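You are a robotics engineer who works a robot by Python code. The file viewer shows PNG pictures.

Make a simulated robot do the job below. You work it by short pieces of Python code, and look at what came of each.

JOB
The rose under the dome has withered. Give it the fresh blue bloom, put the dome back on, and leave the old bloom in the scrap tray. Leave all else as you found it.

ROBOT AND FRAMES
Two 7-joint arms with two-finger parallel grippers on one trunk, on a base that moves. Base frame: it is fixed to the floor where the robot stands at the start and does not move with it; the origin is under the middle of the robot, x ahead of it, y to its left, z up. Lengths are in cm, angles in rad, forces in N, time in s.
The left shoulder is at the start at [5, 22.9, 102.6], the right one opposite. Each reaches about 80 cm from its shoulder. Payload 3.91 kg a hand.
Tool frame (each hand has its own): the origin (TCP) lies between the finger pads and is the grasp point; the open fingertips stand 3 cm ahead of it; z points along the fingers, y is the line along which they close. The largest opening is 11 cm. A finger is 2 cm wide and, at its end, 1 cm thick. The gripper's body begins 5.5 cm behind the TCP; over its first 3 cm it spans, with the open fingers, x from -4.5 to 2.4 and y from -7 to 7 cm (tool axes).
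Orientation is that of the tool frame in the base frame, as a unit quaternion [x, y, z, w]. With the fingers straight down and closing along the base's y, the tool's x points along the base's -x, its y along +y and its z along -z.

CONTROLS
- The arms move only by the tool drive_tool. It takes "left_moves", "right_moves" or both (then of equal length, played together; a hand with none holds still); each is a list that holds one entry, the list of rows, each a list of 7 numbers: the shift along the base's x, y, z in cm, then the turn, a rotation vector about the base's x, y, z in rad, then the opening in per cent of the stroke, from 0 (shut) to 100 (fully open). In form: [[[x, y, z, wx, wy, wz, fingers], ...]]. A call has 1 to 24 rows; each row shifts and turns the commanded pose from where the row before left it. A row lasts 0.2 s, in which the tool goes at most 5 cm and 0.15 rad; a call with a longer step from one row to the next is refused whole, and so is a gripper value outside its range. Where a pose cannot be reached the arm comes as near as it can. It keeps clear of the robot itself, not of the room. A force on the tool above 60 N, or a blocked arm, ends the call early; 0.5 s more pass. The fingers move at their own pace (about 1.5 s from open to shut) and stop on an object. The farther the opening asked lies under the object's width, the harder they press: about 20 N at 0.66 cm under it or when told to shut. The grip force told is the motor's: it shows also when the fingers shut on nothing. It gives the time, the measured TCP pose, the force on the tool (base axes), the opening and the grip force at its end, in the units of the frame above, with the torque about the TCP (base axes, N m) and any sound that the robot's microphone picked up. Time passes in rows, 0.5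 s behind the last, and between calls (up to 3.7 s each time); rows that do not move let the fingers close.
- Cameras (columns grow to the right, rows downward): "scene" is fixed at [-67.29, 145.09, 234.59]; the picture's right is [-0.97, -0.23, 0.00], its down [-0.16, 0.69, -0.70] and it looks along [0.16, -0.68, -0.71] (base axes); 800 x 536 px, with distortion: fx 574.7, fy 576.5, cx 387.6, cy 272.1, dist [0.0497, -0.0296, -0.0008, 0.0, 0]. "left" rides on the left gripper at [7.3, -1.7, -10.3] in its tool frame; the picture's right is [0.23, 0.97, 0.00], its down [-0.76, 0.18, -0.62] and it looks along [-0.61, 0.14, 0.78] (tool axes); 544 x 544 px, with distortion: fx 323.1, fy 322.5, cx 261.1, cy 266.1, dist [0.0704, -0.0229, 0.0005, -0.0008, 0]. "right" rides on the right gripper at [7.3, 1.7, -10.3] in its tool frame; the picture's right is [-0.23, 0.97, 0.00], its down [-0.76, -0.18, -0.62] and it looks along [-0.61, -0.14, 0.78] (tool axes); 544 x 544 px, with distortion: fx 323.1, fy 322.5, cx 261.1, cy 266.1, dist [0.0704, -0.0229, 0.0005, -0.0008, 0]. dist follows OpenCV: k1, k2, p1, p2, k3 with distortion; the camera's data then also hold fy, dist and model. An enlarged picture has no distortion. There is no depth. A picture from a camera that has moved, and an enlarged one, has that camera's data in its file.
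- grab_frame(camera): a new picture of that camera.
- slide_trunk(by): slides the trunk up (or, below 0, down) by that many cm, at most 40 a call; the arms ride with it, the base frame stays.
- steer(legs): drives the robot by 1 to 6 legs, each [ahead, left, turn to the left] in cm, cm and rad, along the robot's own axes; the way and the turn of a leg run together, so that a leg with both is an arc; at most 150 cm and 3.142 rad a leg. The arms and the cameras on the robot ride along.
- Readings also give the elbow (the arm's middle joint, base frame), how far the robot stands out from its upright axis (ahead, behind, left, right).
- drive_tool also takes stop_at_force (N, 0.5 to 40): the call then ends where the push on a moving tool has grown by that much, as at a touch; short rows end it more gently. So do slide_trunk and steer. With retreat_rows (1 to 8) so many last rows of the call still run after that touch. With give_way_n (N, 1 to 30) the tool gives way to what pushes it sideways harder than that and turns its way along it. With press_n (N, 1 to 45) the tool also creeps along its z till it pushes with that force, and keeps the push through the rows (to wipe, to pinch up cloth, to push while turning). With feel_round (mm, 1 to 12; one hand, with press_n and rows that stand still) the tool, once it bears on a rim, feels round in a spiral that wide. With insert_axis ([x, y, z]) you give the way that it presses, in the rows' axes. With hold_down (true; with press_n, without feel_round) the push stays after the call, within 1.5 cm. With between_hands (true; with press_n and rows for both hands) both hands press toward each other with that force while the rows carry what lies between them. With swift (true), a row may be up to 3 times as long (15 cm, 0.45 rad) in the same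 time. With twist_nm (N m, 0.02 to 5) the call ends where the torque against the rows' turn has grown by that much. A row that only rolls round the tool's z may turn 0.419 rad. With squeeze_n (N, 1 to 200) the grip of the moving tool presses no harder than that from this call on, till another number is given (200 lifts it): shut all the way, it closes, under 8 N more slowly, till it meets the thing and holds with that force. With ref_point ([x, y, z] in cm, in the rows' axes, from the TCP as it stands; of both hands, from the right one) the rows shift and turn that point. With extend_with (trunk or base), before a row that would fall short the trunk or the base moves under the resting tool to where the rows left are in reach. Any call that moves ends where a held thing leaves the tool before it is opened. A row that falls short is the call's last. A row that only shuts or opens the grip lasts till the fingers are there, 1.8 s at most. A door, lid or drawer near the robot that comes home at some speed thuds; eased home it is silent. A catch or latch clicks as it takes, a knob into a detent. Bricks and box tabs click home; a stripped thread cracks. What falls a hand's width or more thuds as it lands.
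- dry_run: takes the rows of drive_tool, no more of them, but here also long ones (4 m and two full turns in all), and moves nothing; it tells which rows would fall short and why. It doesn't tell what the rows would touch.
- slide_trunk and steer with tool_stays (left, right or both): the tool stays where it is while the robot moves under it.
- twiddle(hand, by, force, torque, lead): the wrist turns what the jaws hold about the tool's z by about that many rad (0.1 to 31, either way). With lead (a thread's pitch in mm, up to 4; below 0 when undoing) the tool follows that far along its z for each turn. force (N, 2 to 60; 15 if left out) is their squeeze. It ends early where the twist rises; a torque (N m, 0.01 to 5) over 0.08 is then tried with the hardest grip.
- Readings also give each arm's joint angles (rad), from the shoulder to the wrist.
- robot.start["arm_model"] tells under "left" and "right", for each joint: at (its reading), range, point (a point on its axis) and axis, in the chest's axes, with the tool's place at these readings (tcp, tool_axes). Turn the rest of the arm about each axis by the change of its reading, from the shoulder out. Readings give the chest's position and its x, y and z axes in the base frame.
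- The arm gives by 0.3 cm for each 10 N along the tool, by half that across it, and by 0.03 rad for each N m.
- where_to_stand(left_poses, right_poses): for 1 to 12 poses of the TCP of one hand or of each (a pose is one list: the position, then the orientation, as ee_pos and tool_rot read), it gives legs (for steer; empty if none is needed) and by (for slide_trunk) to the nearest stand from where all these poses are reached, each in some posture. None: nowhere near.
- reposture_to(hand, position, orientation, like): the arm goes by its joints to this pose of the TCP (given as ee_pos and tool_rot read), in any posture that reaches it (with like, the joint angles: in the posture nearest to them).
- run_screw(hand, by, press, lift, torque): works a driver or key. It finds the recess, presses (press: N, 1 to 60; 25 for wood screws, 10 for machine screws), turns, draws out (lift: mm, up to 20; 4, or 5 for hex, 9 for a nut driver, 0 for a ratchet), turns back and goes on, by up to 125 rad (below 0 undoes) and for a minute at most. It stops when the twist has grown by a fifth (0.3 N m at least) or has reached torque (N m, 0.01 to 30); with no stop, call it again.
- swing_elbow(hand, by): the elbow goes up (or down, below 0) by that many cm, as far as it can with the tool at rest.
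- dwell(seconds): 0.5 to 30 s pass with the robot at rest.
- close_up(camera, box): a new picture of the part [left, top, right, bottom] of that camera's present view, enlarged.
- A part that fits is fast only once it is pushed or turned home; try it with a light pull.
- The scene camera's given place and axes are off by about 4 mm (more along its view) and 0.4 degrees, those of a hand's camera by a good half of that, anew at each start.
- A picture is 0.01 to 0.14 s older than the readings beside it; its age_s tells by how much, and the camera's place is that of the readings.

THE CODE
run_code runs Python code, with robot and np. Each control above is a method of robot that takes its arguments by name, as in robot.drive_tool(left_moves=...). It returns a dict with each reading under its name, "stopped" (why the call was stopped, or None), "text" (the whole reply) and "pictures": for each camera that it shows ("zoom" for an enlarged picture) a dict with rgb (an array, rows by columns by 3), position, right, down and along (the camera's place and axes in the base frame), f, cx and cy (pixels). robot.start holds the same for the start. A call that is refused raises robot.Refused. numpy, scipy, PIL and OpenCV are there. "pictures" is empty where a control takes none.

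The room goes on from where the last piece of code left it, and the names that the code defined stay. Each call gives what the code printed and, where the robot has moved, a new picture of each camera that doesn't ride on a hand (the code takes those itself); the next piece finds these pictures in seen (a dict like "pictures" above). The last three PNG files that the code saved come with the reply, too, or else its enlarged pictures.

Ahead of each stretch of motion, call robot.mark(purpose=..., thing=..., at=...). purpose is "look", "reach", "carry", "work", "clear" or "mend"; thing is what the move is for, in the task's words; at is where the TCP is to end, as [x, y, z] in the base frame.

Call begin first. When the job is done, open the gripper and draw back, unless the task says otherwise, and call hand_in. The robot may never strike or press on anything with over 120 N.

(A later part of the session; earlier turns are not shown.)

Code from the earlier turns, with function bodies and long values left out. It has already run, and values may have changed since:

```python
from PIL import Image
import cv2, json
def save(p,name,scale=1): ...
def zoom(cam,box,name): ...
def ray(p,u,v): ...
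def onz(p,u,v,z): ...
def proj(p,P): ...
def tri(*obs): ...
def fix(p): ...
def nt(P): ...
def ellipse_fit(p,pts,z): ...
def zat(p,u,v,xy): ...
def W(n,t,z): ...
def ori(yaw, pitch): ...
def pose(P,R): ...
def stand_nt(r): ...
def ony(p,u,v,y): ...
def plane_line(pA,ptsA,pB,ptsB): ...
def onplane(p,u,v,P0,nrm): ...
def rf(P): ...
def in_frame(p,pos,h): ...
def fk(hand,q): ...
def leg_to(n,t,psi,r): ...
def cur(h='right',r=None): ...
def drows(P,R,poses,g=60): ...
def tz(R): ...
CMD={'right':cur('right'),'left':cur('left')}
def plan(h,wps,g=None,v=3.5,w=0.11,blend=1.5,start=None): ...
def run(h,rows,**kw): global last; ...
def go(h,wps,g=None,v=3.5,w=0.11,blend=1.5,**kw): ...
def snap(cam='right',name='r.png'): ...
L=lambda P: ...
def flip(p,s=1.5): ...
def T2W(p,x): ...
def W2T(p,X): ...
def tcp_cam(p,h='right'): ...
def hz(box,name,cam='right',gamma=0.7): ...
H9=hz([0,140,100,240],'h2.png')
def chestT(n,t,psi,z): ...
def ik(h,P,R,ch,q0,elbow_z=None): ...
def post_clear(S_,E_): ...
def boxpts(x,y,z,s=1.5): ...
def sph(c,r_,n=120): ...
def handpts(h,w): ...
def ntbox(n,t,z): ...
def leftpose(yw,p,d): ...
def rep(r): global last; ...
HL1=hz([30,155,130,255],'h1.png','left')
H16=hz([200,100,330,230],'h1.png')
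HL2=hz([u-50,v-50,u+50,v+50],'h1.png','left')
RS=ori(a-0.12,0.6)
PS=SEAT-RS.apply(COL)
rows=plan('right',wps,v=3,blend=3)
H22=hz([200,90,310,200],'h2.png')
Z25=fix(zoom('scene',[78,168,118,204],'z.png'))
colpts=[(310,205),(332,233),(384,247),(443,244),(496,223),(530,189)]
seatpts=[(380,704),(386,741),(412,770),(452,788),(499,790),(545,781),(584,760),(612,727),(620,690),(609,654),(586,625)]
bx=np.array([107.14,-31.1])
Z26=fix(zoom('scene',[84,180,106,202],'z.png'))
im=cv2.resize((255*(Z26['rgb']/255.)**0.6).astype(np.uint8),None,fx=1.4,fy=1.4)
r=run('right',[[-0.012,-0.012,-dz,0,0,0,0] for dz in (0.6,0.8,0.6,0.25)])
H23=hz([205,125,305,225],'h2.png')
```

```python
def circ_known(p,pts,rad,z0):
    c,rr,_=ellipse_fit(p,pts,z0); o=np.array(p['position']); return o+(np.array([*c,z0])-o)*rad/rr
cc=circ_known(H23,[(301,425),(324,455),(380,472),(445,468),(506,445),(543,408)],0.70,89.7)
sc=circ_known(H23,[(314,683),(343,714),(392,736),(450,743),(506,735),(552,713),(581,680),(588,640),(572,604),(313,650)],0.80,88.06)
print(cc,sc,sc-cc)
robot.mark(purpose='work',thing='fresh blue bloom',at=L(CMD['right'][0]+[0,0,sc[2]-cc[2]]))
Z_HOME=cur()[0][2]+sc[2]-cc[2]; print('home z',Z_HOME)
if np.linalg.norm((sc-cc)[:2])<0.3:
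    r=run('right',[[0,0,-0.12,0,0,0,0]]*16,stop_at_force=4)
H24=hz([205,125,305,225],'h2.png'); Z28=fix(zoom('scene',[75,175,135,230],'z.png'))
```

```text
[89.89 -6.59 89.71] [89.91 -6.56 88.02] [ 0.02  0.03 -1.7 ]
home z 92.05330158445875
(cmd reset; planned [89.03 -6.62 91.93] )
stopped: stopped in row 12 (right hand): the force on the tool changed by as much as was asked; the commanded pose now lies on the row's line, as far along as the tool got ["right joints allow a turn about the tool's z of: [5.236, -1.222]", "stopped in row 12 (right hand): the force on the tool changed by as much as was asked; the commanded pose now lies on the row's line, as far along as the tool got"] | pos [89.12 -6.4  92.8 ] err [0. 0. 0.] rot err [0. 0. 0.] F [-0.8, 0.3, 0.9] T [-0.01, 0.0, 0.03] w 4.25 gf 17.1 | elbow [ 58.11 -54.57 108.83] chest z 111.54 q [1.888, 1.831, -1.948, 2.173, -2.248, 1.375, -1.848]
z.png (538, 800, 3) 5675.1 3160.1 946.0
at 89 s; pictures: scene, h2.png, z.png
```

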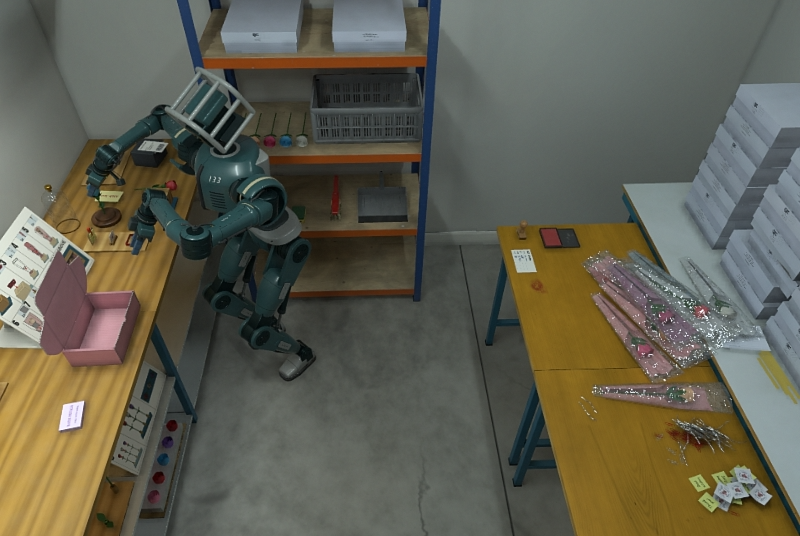

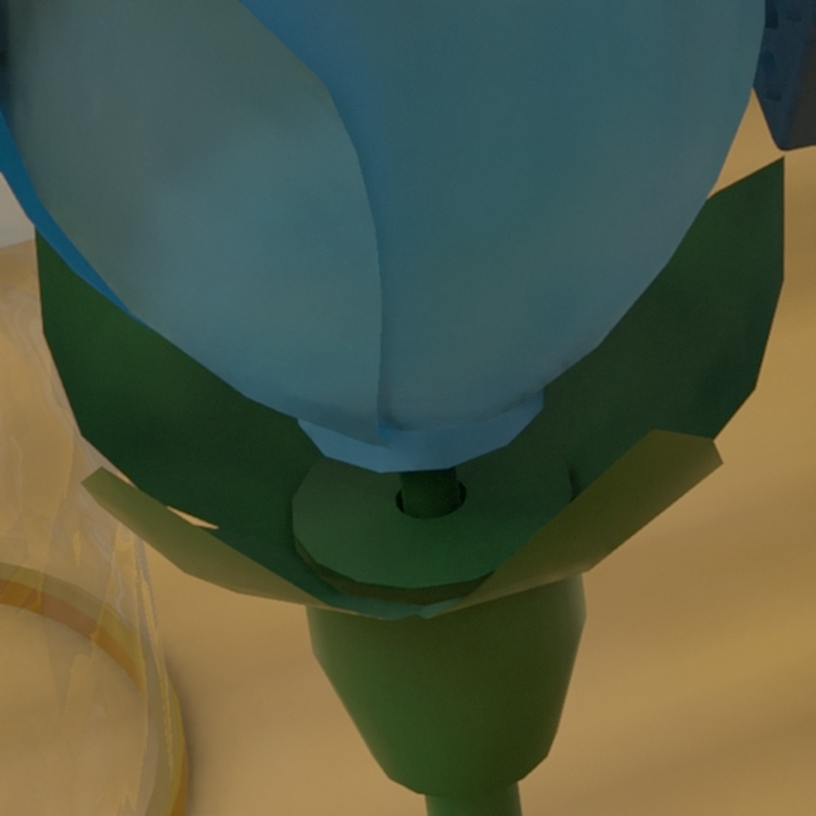

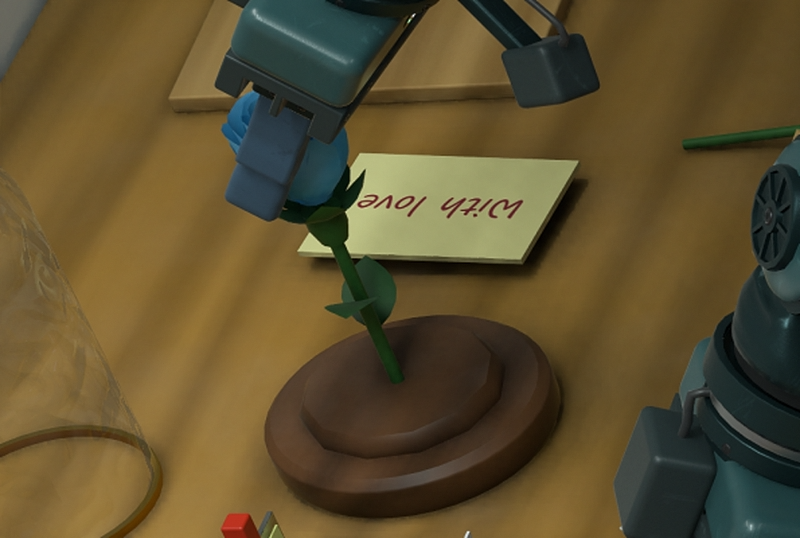

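```python
r=run('right',[[0,0,0,0,0,0,0]]*9,press_n=14,insert_axis=[0,0,-1])
H25=hz([205,125,305,225],'h2.png'); H26=hz([140,90,400,350],'h1.png'); Z29=fix(zoom('scene',[75,175,135,230],'z.png'))
```

```text
(cmd reset; planned [89.12 -6.4  92.8 ] )
stopped: None ["right joints allow a turn about the tool's z of: [5.236, -1.222]"] | pos [89.09 -6.4  92.78] err [0. 0. 0.] rot err [0. 0. 0.] F [0.2, 0.3, 12.9] T [0.0, -0.13, -0.07] w 4.25 gf 17.2 | elbow [ 58.29 -54.56 108.91] chest z 111.59 q [1.878, 1.831, -1.948, 2.178, -2.267, 1.365, -1.836]
z.png (538, 800, 3) 5675.1 3160.1 946.0
at 91 s; pictures: scene, h2.png, h1.png, z.png
```

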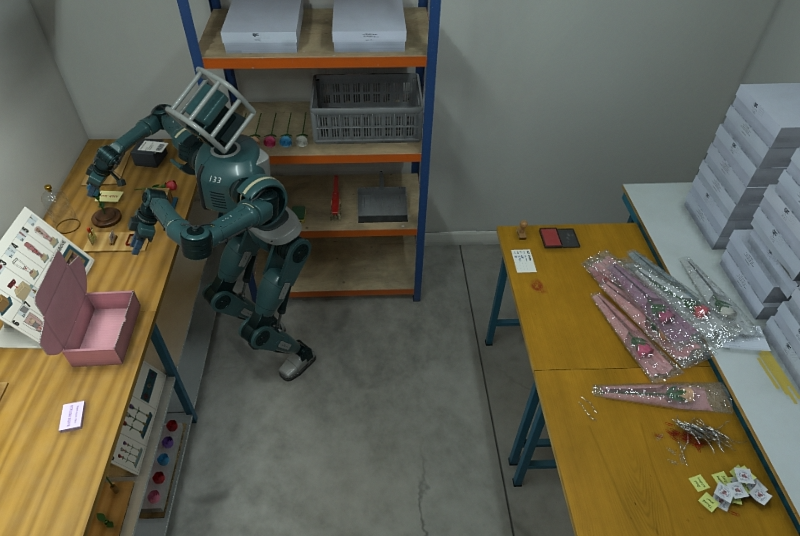

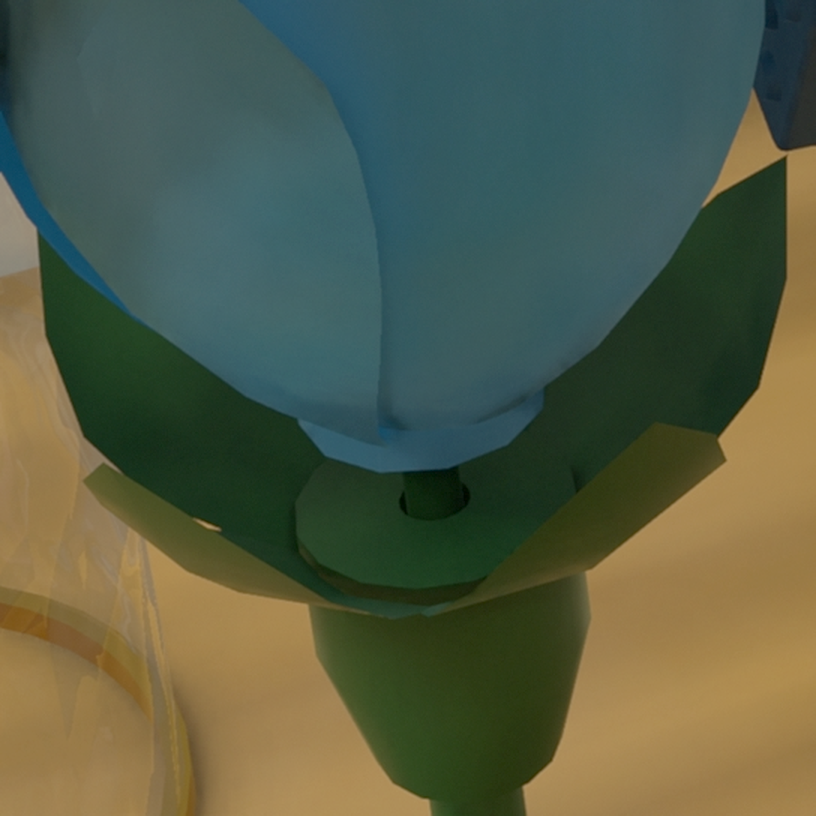

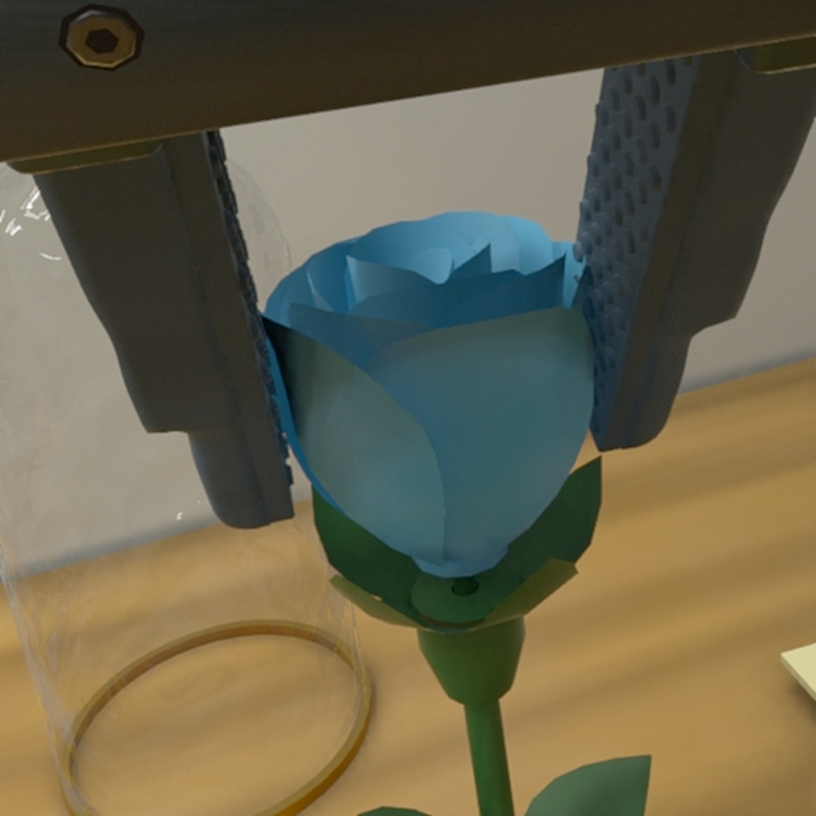

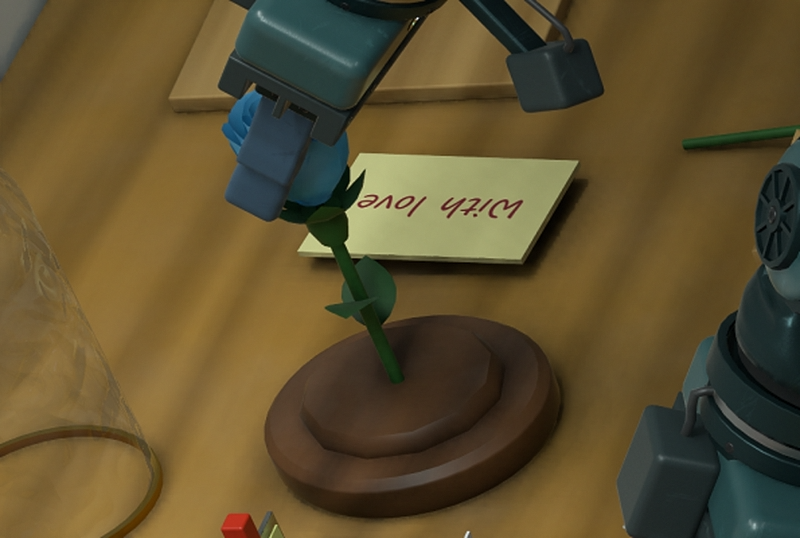

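```python
r=run('right',[[0,0,0,0,0,0,0]]*9,press_n=22,insert_axis=[0,0,-1],squeeze_n=22)
H25=hz([205,125,305,225],'h2.png'); H26=hz([140,90,400,350],'h1.png'); Z29=fix(zoom('scene',[75,175,135,230],'z.png'))
```

```text
(cmd reset; planned [89.09 -6.4  92.78] )
stopped: None ["right joints allow a turn about the tool's z of: [5.236, -1.222]"] | pos [88.9  -6.61 92.71] err [0. 0. 0.] rot err [0. 0. 0.] F [-0.1, -2.8, 23.2] T [-0.06, -0.22, -0.03] w 4.25 gf 16.8 | elbow [ 58.33 -54.81 109.29] chest z 111.63 q [1.871, 1.833, -1.948, 2.18, -2.279, 1.358, -1.829]
z.png (538, 800, 3) 5675.1 3160.1 946.0
at 93 s; pictures: scene, h2.png, h1.png, z.png
```

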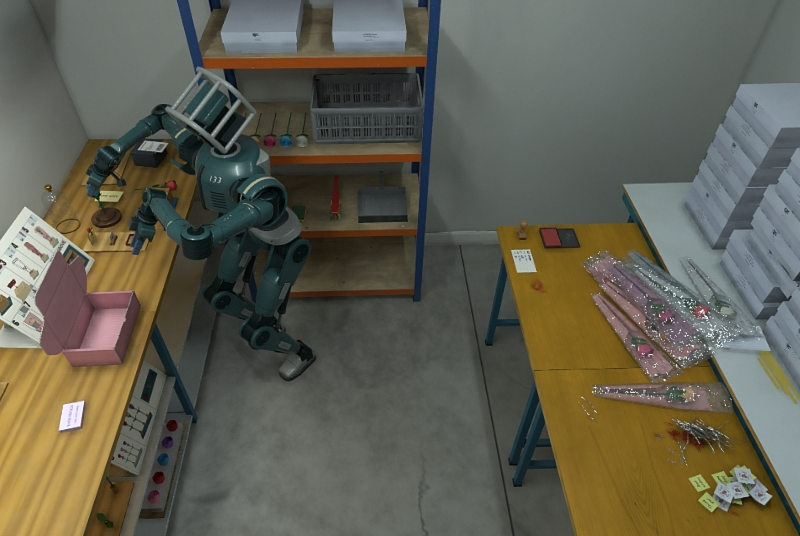

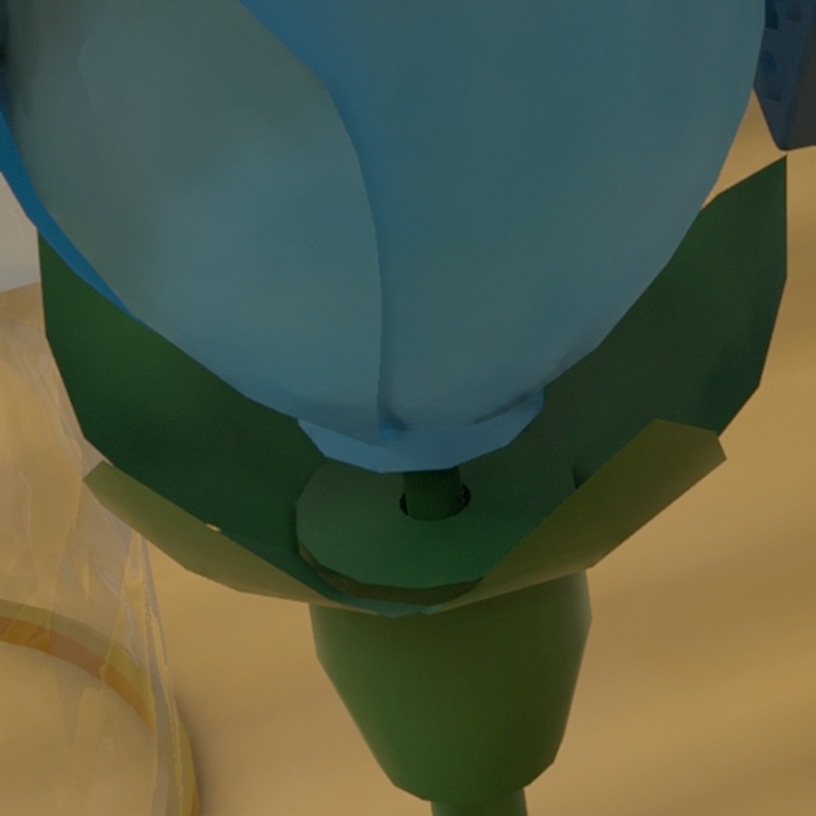

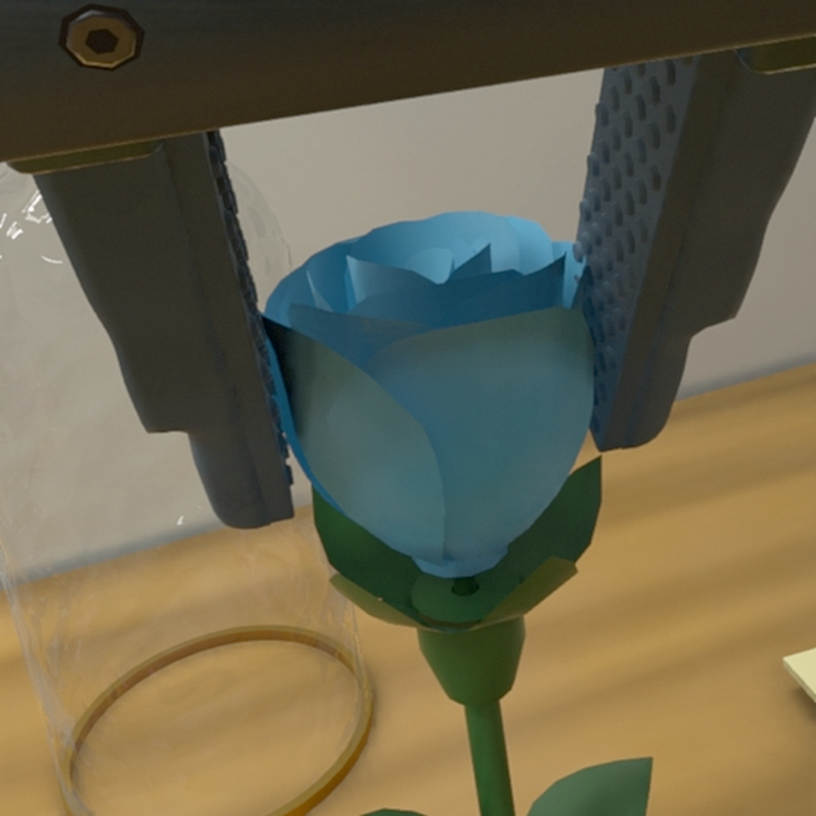

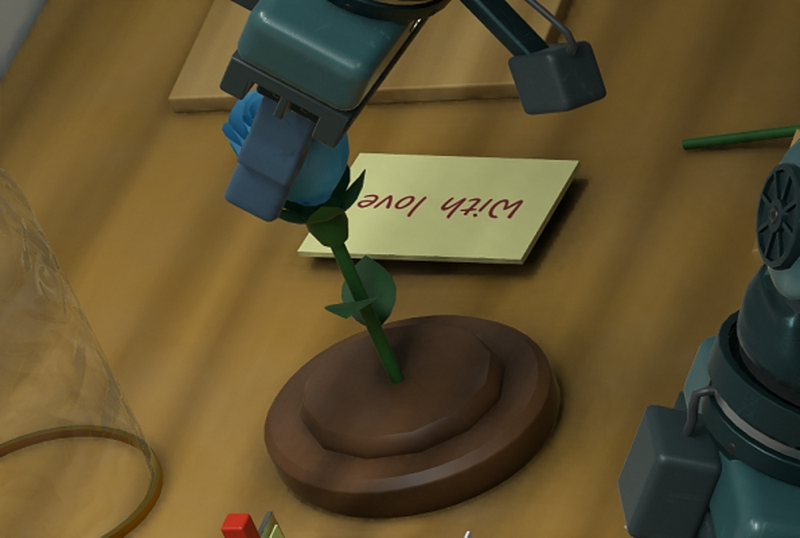

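```python
P,R=cur(); print('finger corners',P+R.apply([1,2.12,3]),P+R.apply([1,-2.12,3]))
robot.mark(purpose='mend',thing='fresh blue bloom',at=L(P+[0,0,0.8]))
r=run('right',[[0,0,0.2,0,0,0,0],[0,0,0.2,0,0,0,0],[0,0,0.15,0,0,0,0],[0,0,0,0,0,0,0]])
if abs(r['right_contact_force'][2])<6:
    r=run('right',[[0,0,0,0,0,0,46]])
CMD['right']=(cur()[0],RS)
H27=hz([205,125,305,225],'h2.png'); H28=hz([140,90,400,350],'h1.png'); Z30=fix(zoom('scene',[75,175,135,230],'z.png'))
```

```text
finger corners [89.53 -4.38 89.69] [90.12 -8.57 89.69]
stopped: None ["right joints allow a turn about the tool's z of: [5.236, -1.222]"] | pos [88.92 -6.61 92.72] err [ 0.02  0.   -0.54] rot err [-1.  4.  2.] F [-0.3, -1.5, 11.9] T [0.02, -0.09, 0.01] w 4.25 gf 17.2 | elbow [ 58.33 -54.81 109.29] chest z 111.52 q [1.866, 1.831, -1.939, 2.18, -2.271, 1.363, -1.833]
z.png (538, 800, 3) 5675.1 3160.1 946.0
at 94 s; pictures: scene, h2.png, h1.png, z.png
```

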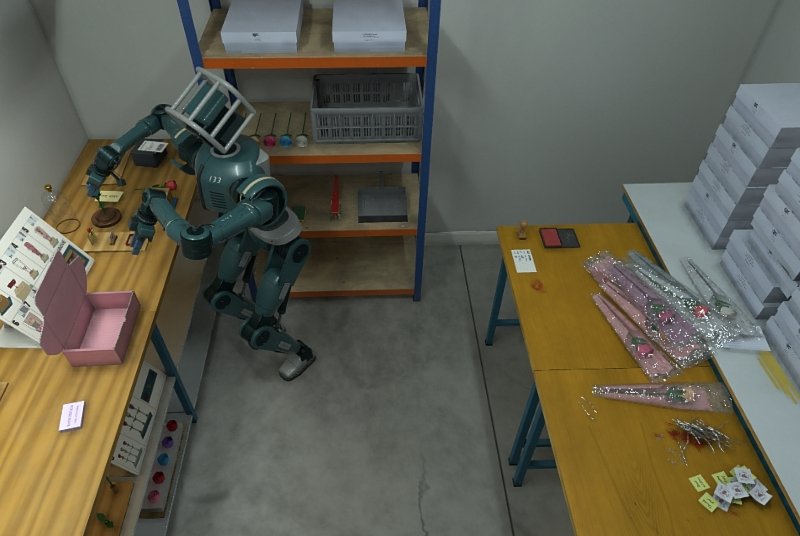

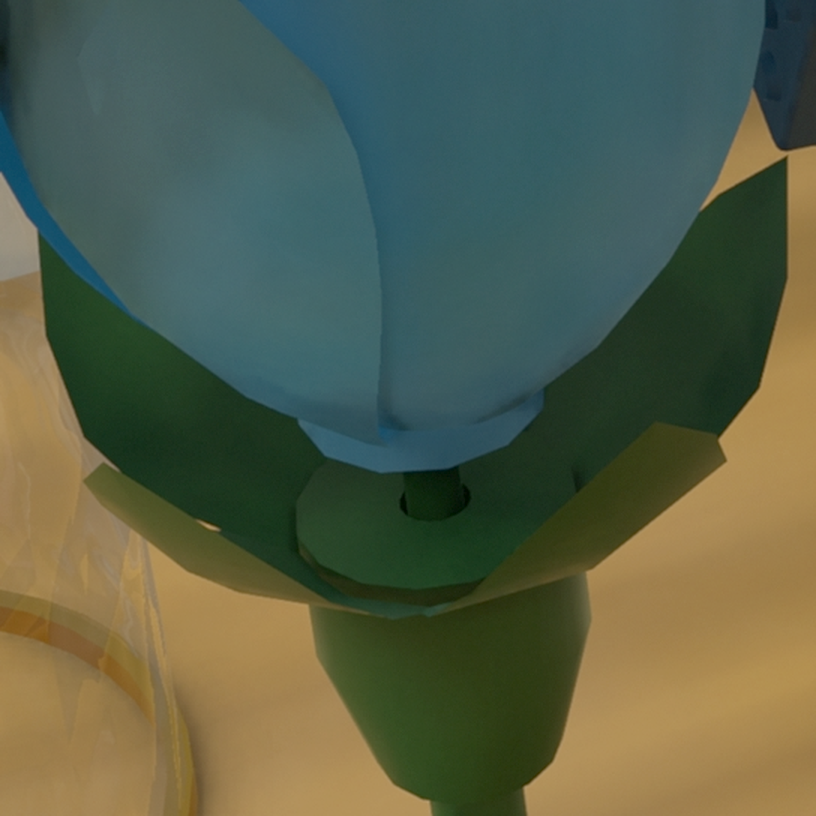

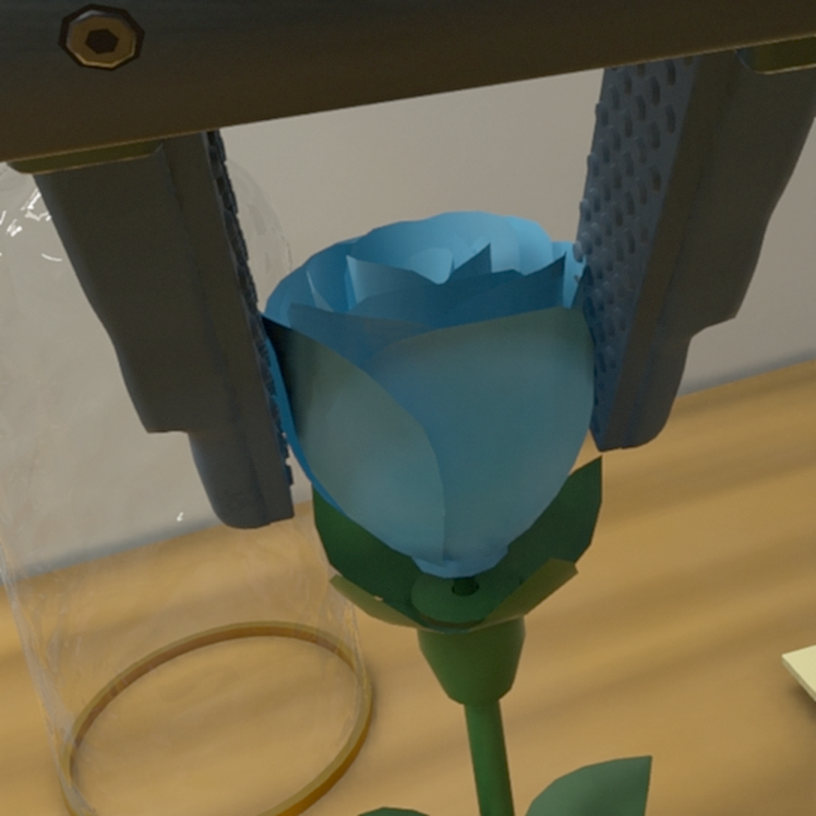

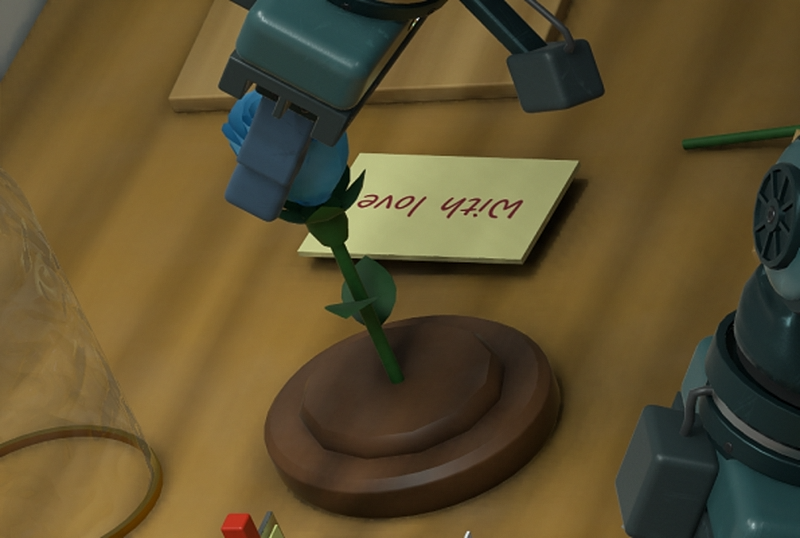

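```python
r=run('right',[[0,0,0.22,0,0,0,0]]*3+[[0,0,0,0,0,0,0]]*2)
if abs(r['right_contact_force'][2])<3:
    r=run('right',[[0,0,0,0,0,0,46]])
CMD['right']=(cur()[0],RS)
H27=hz([205,125,305,225],'h2.png'); H28=hz([140,90,400,350],'h1.png'); Z30=fix(zoom('scene',[75,175,135,230],'z.png'))
```

```text
stopped: None ["right joints allow a turn about the tool's z of: [5.236, -1.222]"] | pos [89.11 -6.6  92.8 ] err [ 0.19  0.01 -0.58] rot err [-1.  1. -6.] F [-1.9, 1.1, -0.8] T [0.05, 0.07, 0.03] w 4.25 gf 17.4 | elbow [ 58.03 -54.38 108.98] chest z 111.48 q [1.868, 1.829, -1.925, 2.171, -2.243, 1.37, -1.85]
stopped: None ["right joints allow a turn about the tool's z of: [5.236, -1.222]"] | pos [89.15 -6.65 92.76] err [ 0.23 -0.04 -0.62] rot err [-1.  1. -6.] F [-0.7, 1.0, 0.1] T [0.03, -0.01, 0.01] w 5.05 gf 0.0 | elbow [ 58.25 -54.78 109.03] chest z 111.48 q [1.866, 1.831, -1.925, 2.171, -2.243, 1.368, -1.85]
z.png (538, 800, 3) 5675.1 3160.1 946.0
at 96 s; pictures: scene, h2.png, h1.png, z.png
```

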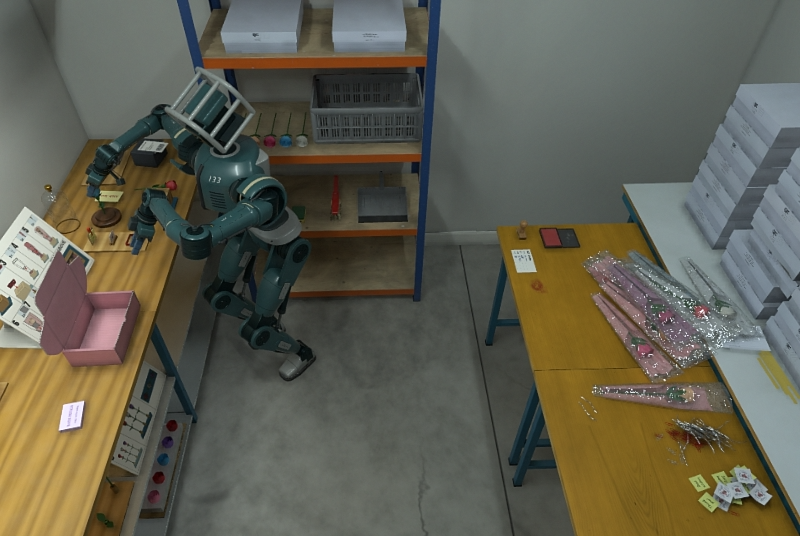

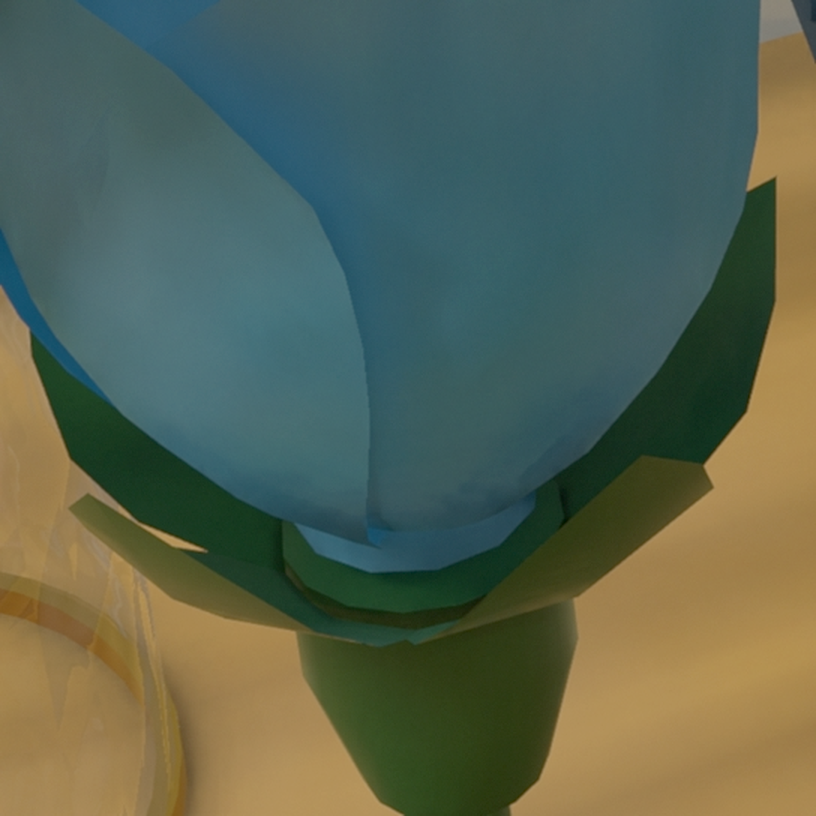

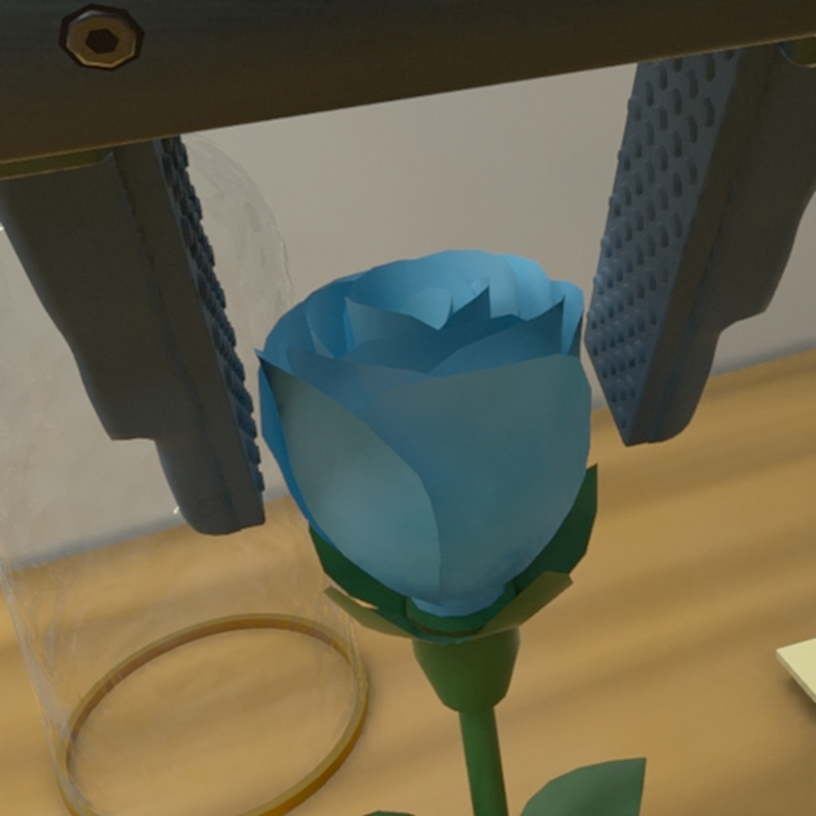

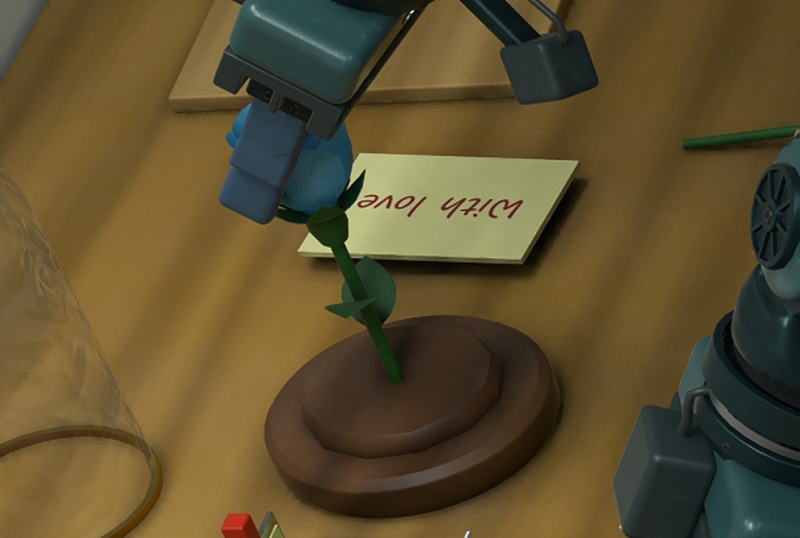

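```python
def gap(p,cp,sp):
    return circ_known(p,cp,0.70,88.2),circ_known(p,sp,0.80,88.06)
print(gap(H27,[(294,523),(317,554),(373,572),(437,570),(498,545),(534,506)],[(283,556),(312,586),(363,606),(422,612),(478,604)]))
r=run('right',[[0,0.03,0.25,0,0,0,46],[0,0.03,0.25,0,0,0,46],[0,0,0,0,0,0,46],[0,0,0,0,0,0,0]],squeeze_n=18)
H29=hz([205,125,305,225],'h0.png')
if 3.9<r['right_grip_width']<4.35:
    robot.mark(purpose='work',thing='fresh blue bloom',at=L(cur()[0]-[0,0,0.2]))
    r=run('right',[[0,0,0,0,0,0,0]]*9,press_n=14,insert_axis=[0,0,-1])
H30=hz([205,125,305,225],'h2.png'); H31=hz([140,90,400,350],'h1.png')
```

```text
(array([89.88, -6.49, 88.18]), array([88.1 , -6.63, 89.36]))
stopped: None ["right joints allow a turn about the tool's z of: [5.236, -1.222]"] | pos [89.04 -6.6  93.27] err [-0.11 -0.01  0.01] rot err [-1. -0. -6.] F [0.3, -0.1, 0.0] T [-0.04, 0.01, -0.01] w 4.21 gf 17.3 | elbow [ 57.98 -54.53 109.06] chest z 111.48 q [1.869, 1.829, -1.909, 2.173, -2.232, 1.384, -1.857]
(cmd reset; planned [89.15 -6.59 93.26] )
stopped: None ["right joints allow a turn about the tool's z of: [5.236, -1.222]", 'heard: snap'] | pos [89.11 -6.45 93.15] err [0. 0. 0.] rot err [0. 0. 0.] F [1.7, -2.7, 15.4] T [-0.12, -0.15, 0.01] w 4.21 gf 17.4 | elbow [ 57.98 -54.53 109.06] chest z 111.56 q [1.855, 1.827, -1.913, 2.176, -2.255, 1.37, -1.841]
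at 100 s; pictures: scene, h0.png, h2.png, h1.png
```

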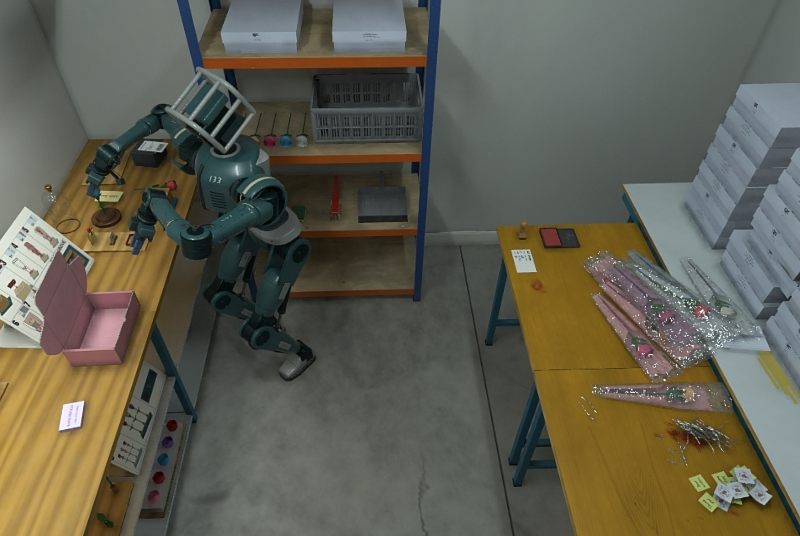

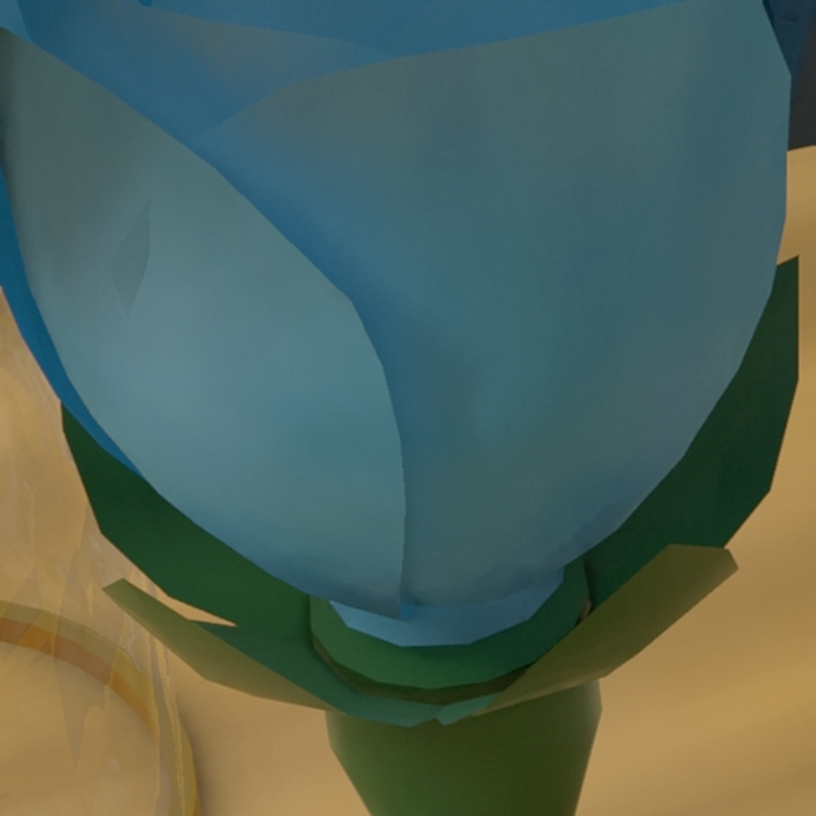

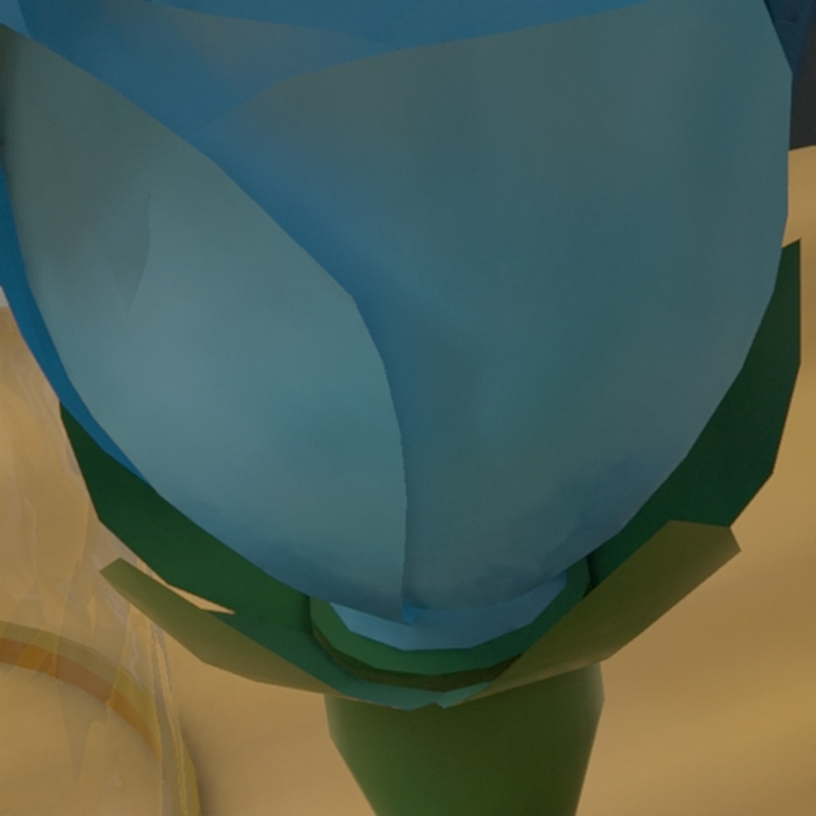

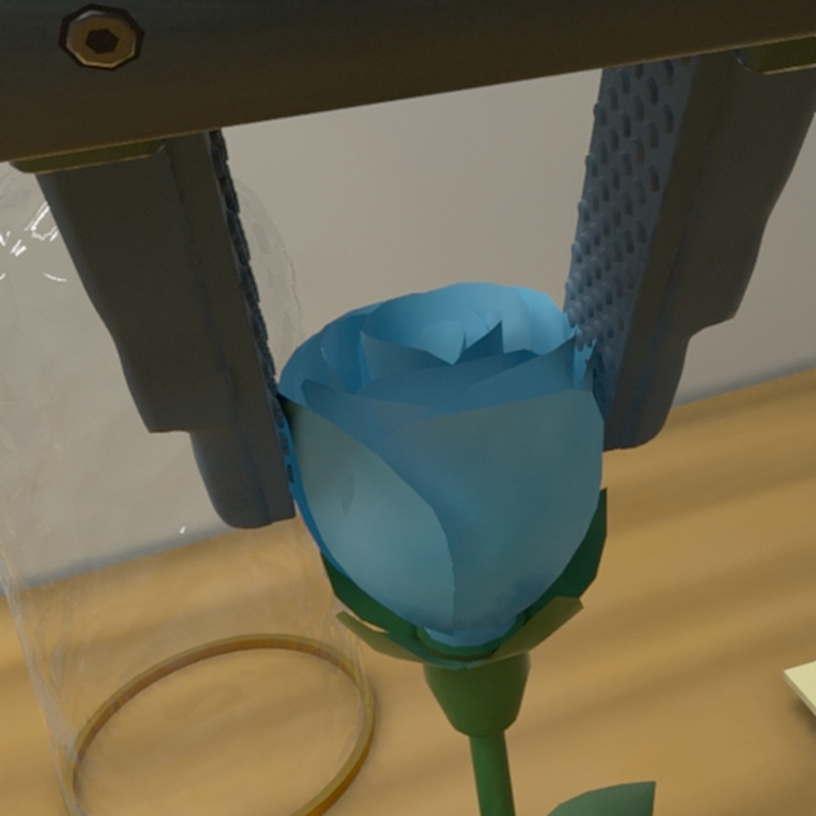

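```python
r=run('right',[[0,0,0.22,0,0,0,0]]*3+[[0,0,0,0,0,0,0]]*4)
for i in range(3):
    fz=r['right_contact_force'][2]
    if fz<-0.9 or 'pop' in r['text']: break
    dz=float(np.clip((fz+1.5)/22,0.04,0.25))
    r=run('right',[[0,0,dz/2,0,0,0,0]]*2+[[0,0,0,0,0,0,0]]*4)
H32=hz([205,125,305,225],'h2.png')
```

```text
stopped: None ["right joints allow a turn about the tool's z of: [5.236, -1.222]"] | pos [89.11 -6.45 93.16] err [ 0.    0.   -0.65] rot err [-1. 10.  0.] F [2.2, 0.3, 2.0] T [0.01, -0.12, 0.03] w 4.21 gf 17.6 | elbow [ 58.38 -54.55 109.3 ] chest z 111.52 q [1.852, 1.827, -1.902, 2.176, -2.243, 1.375, -1.845]
stopped: None ["right joints allow a turn about the tool's z of: [5.236, -1.222]"] | pos [89.1  -6.45 93.17] err [-0.01  0.   -0.8 ] rot err [-2. 14.  2.] F [0.4, 1.1, 0.4] T [0.06, 0.01, -0.02] w 4.21 gf 17.6 | elbow [ 58.38 -54.55 109.3 ] chest z 111.52 q [1.852, 1.827, -1.899, 2.175, -2.236, 1.377, -1.848]
stopped: None ["right joints allow a turn about the tool's z of: [5.236, -1.222]", 'heard: pop'] | pos [89.13 -6.54 93.38] err [ 0.02 -0.09 -0.68] rot err [-2. 14.  2.] F [0.0, 0.6, -0.4] T [0.01, 0.03, -0.03] w 4.21 gf 17.3 | elbow [ 58.38 -54.55 109.3 ] chest z 111.52 q [1.852, 1.827, -1.895, 2.176, -2.234, 1.382, -1.85]
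at 105 s; pictures: scene, h2.png
```

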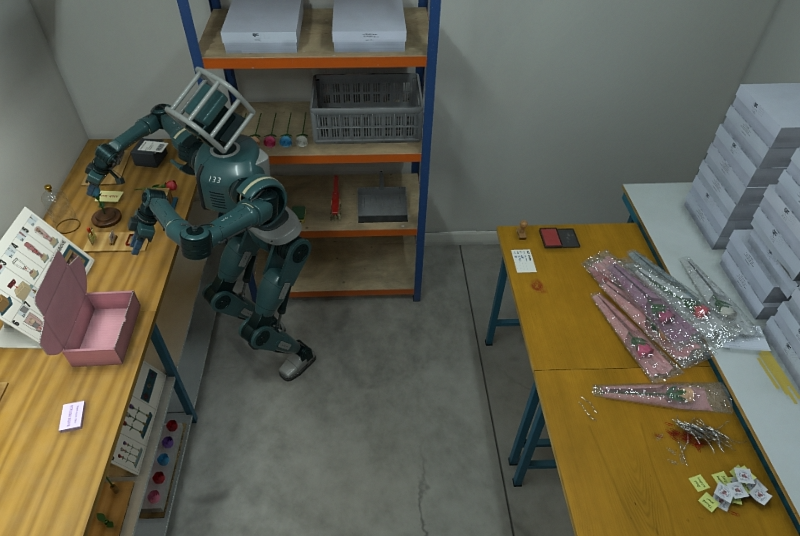

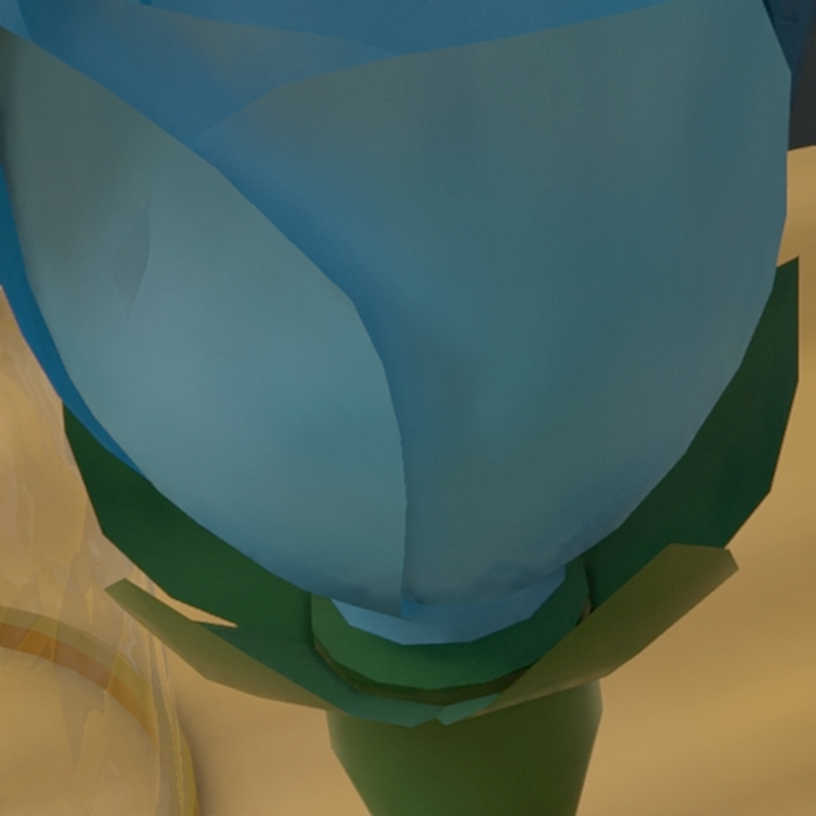

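```python
CMD['right']=(cur()[0],RS)
robot.mark(purpose='work',thing='fresh blue bloom',at=L(cur()[0]-[0,0,0.2]))
r=run('right',[[0,0,dz,0,0,0,0] for dz in (0.3,0.5,0.4,0.15,0,0,-0.15,-0.3,-0.3,-0.3,-0.2)])
H33=hz([205,125,305,225],'h0.png')
if r['stopped'] is None and abs(r['right_contact_force'][2])<3:
    r=run('right',[[0,0,0,0,0,0,0]]*10,press_n=14,insert_axis=[0,0,-1])
H34=hz([205,125,305,225],'h2.png')
```

```text
stopped: None ["right joints allow a turn about the tool's z of: [5.236, -1.222]"] | pos [89.17 -6.56 93.43] err [ 0.04 -0.02 -0.05] rot err [ 0. -2. -8.] F [0.0, -0.9, -0.4] T [-0.01, -0.02, -0.03] w 4.21 gf 17.7 | elbow [ 58.5  -54.54 109.26] chest z 111.52 q [1.836, 1.826, -1.88, 2.173, -2.231, 1.379, -1.85]
(cmd reset; planned [89.13 -6.54 93.48] )
stopped: None ["right joints allow a turn about the tool's z of: [5.236, -1.222]", 'heard: snap'] | pos [89.07 -6.55 93.3 ] err [0. 0. 0.] rot err [0. 0. 0.] F [0.1, -4.2, 15.3] T [-0.02, -0.12, -0.02] w 4.21 gf 17.8 | elbow [ 58.27 -54.73 109.58] chest z 111.61 q [1.822, 1.826, -1.887, 2.176, -2.253, 1.361, -1.834]
at 109 s; pictures: scene, h0.png, h2.png
```

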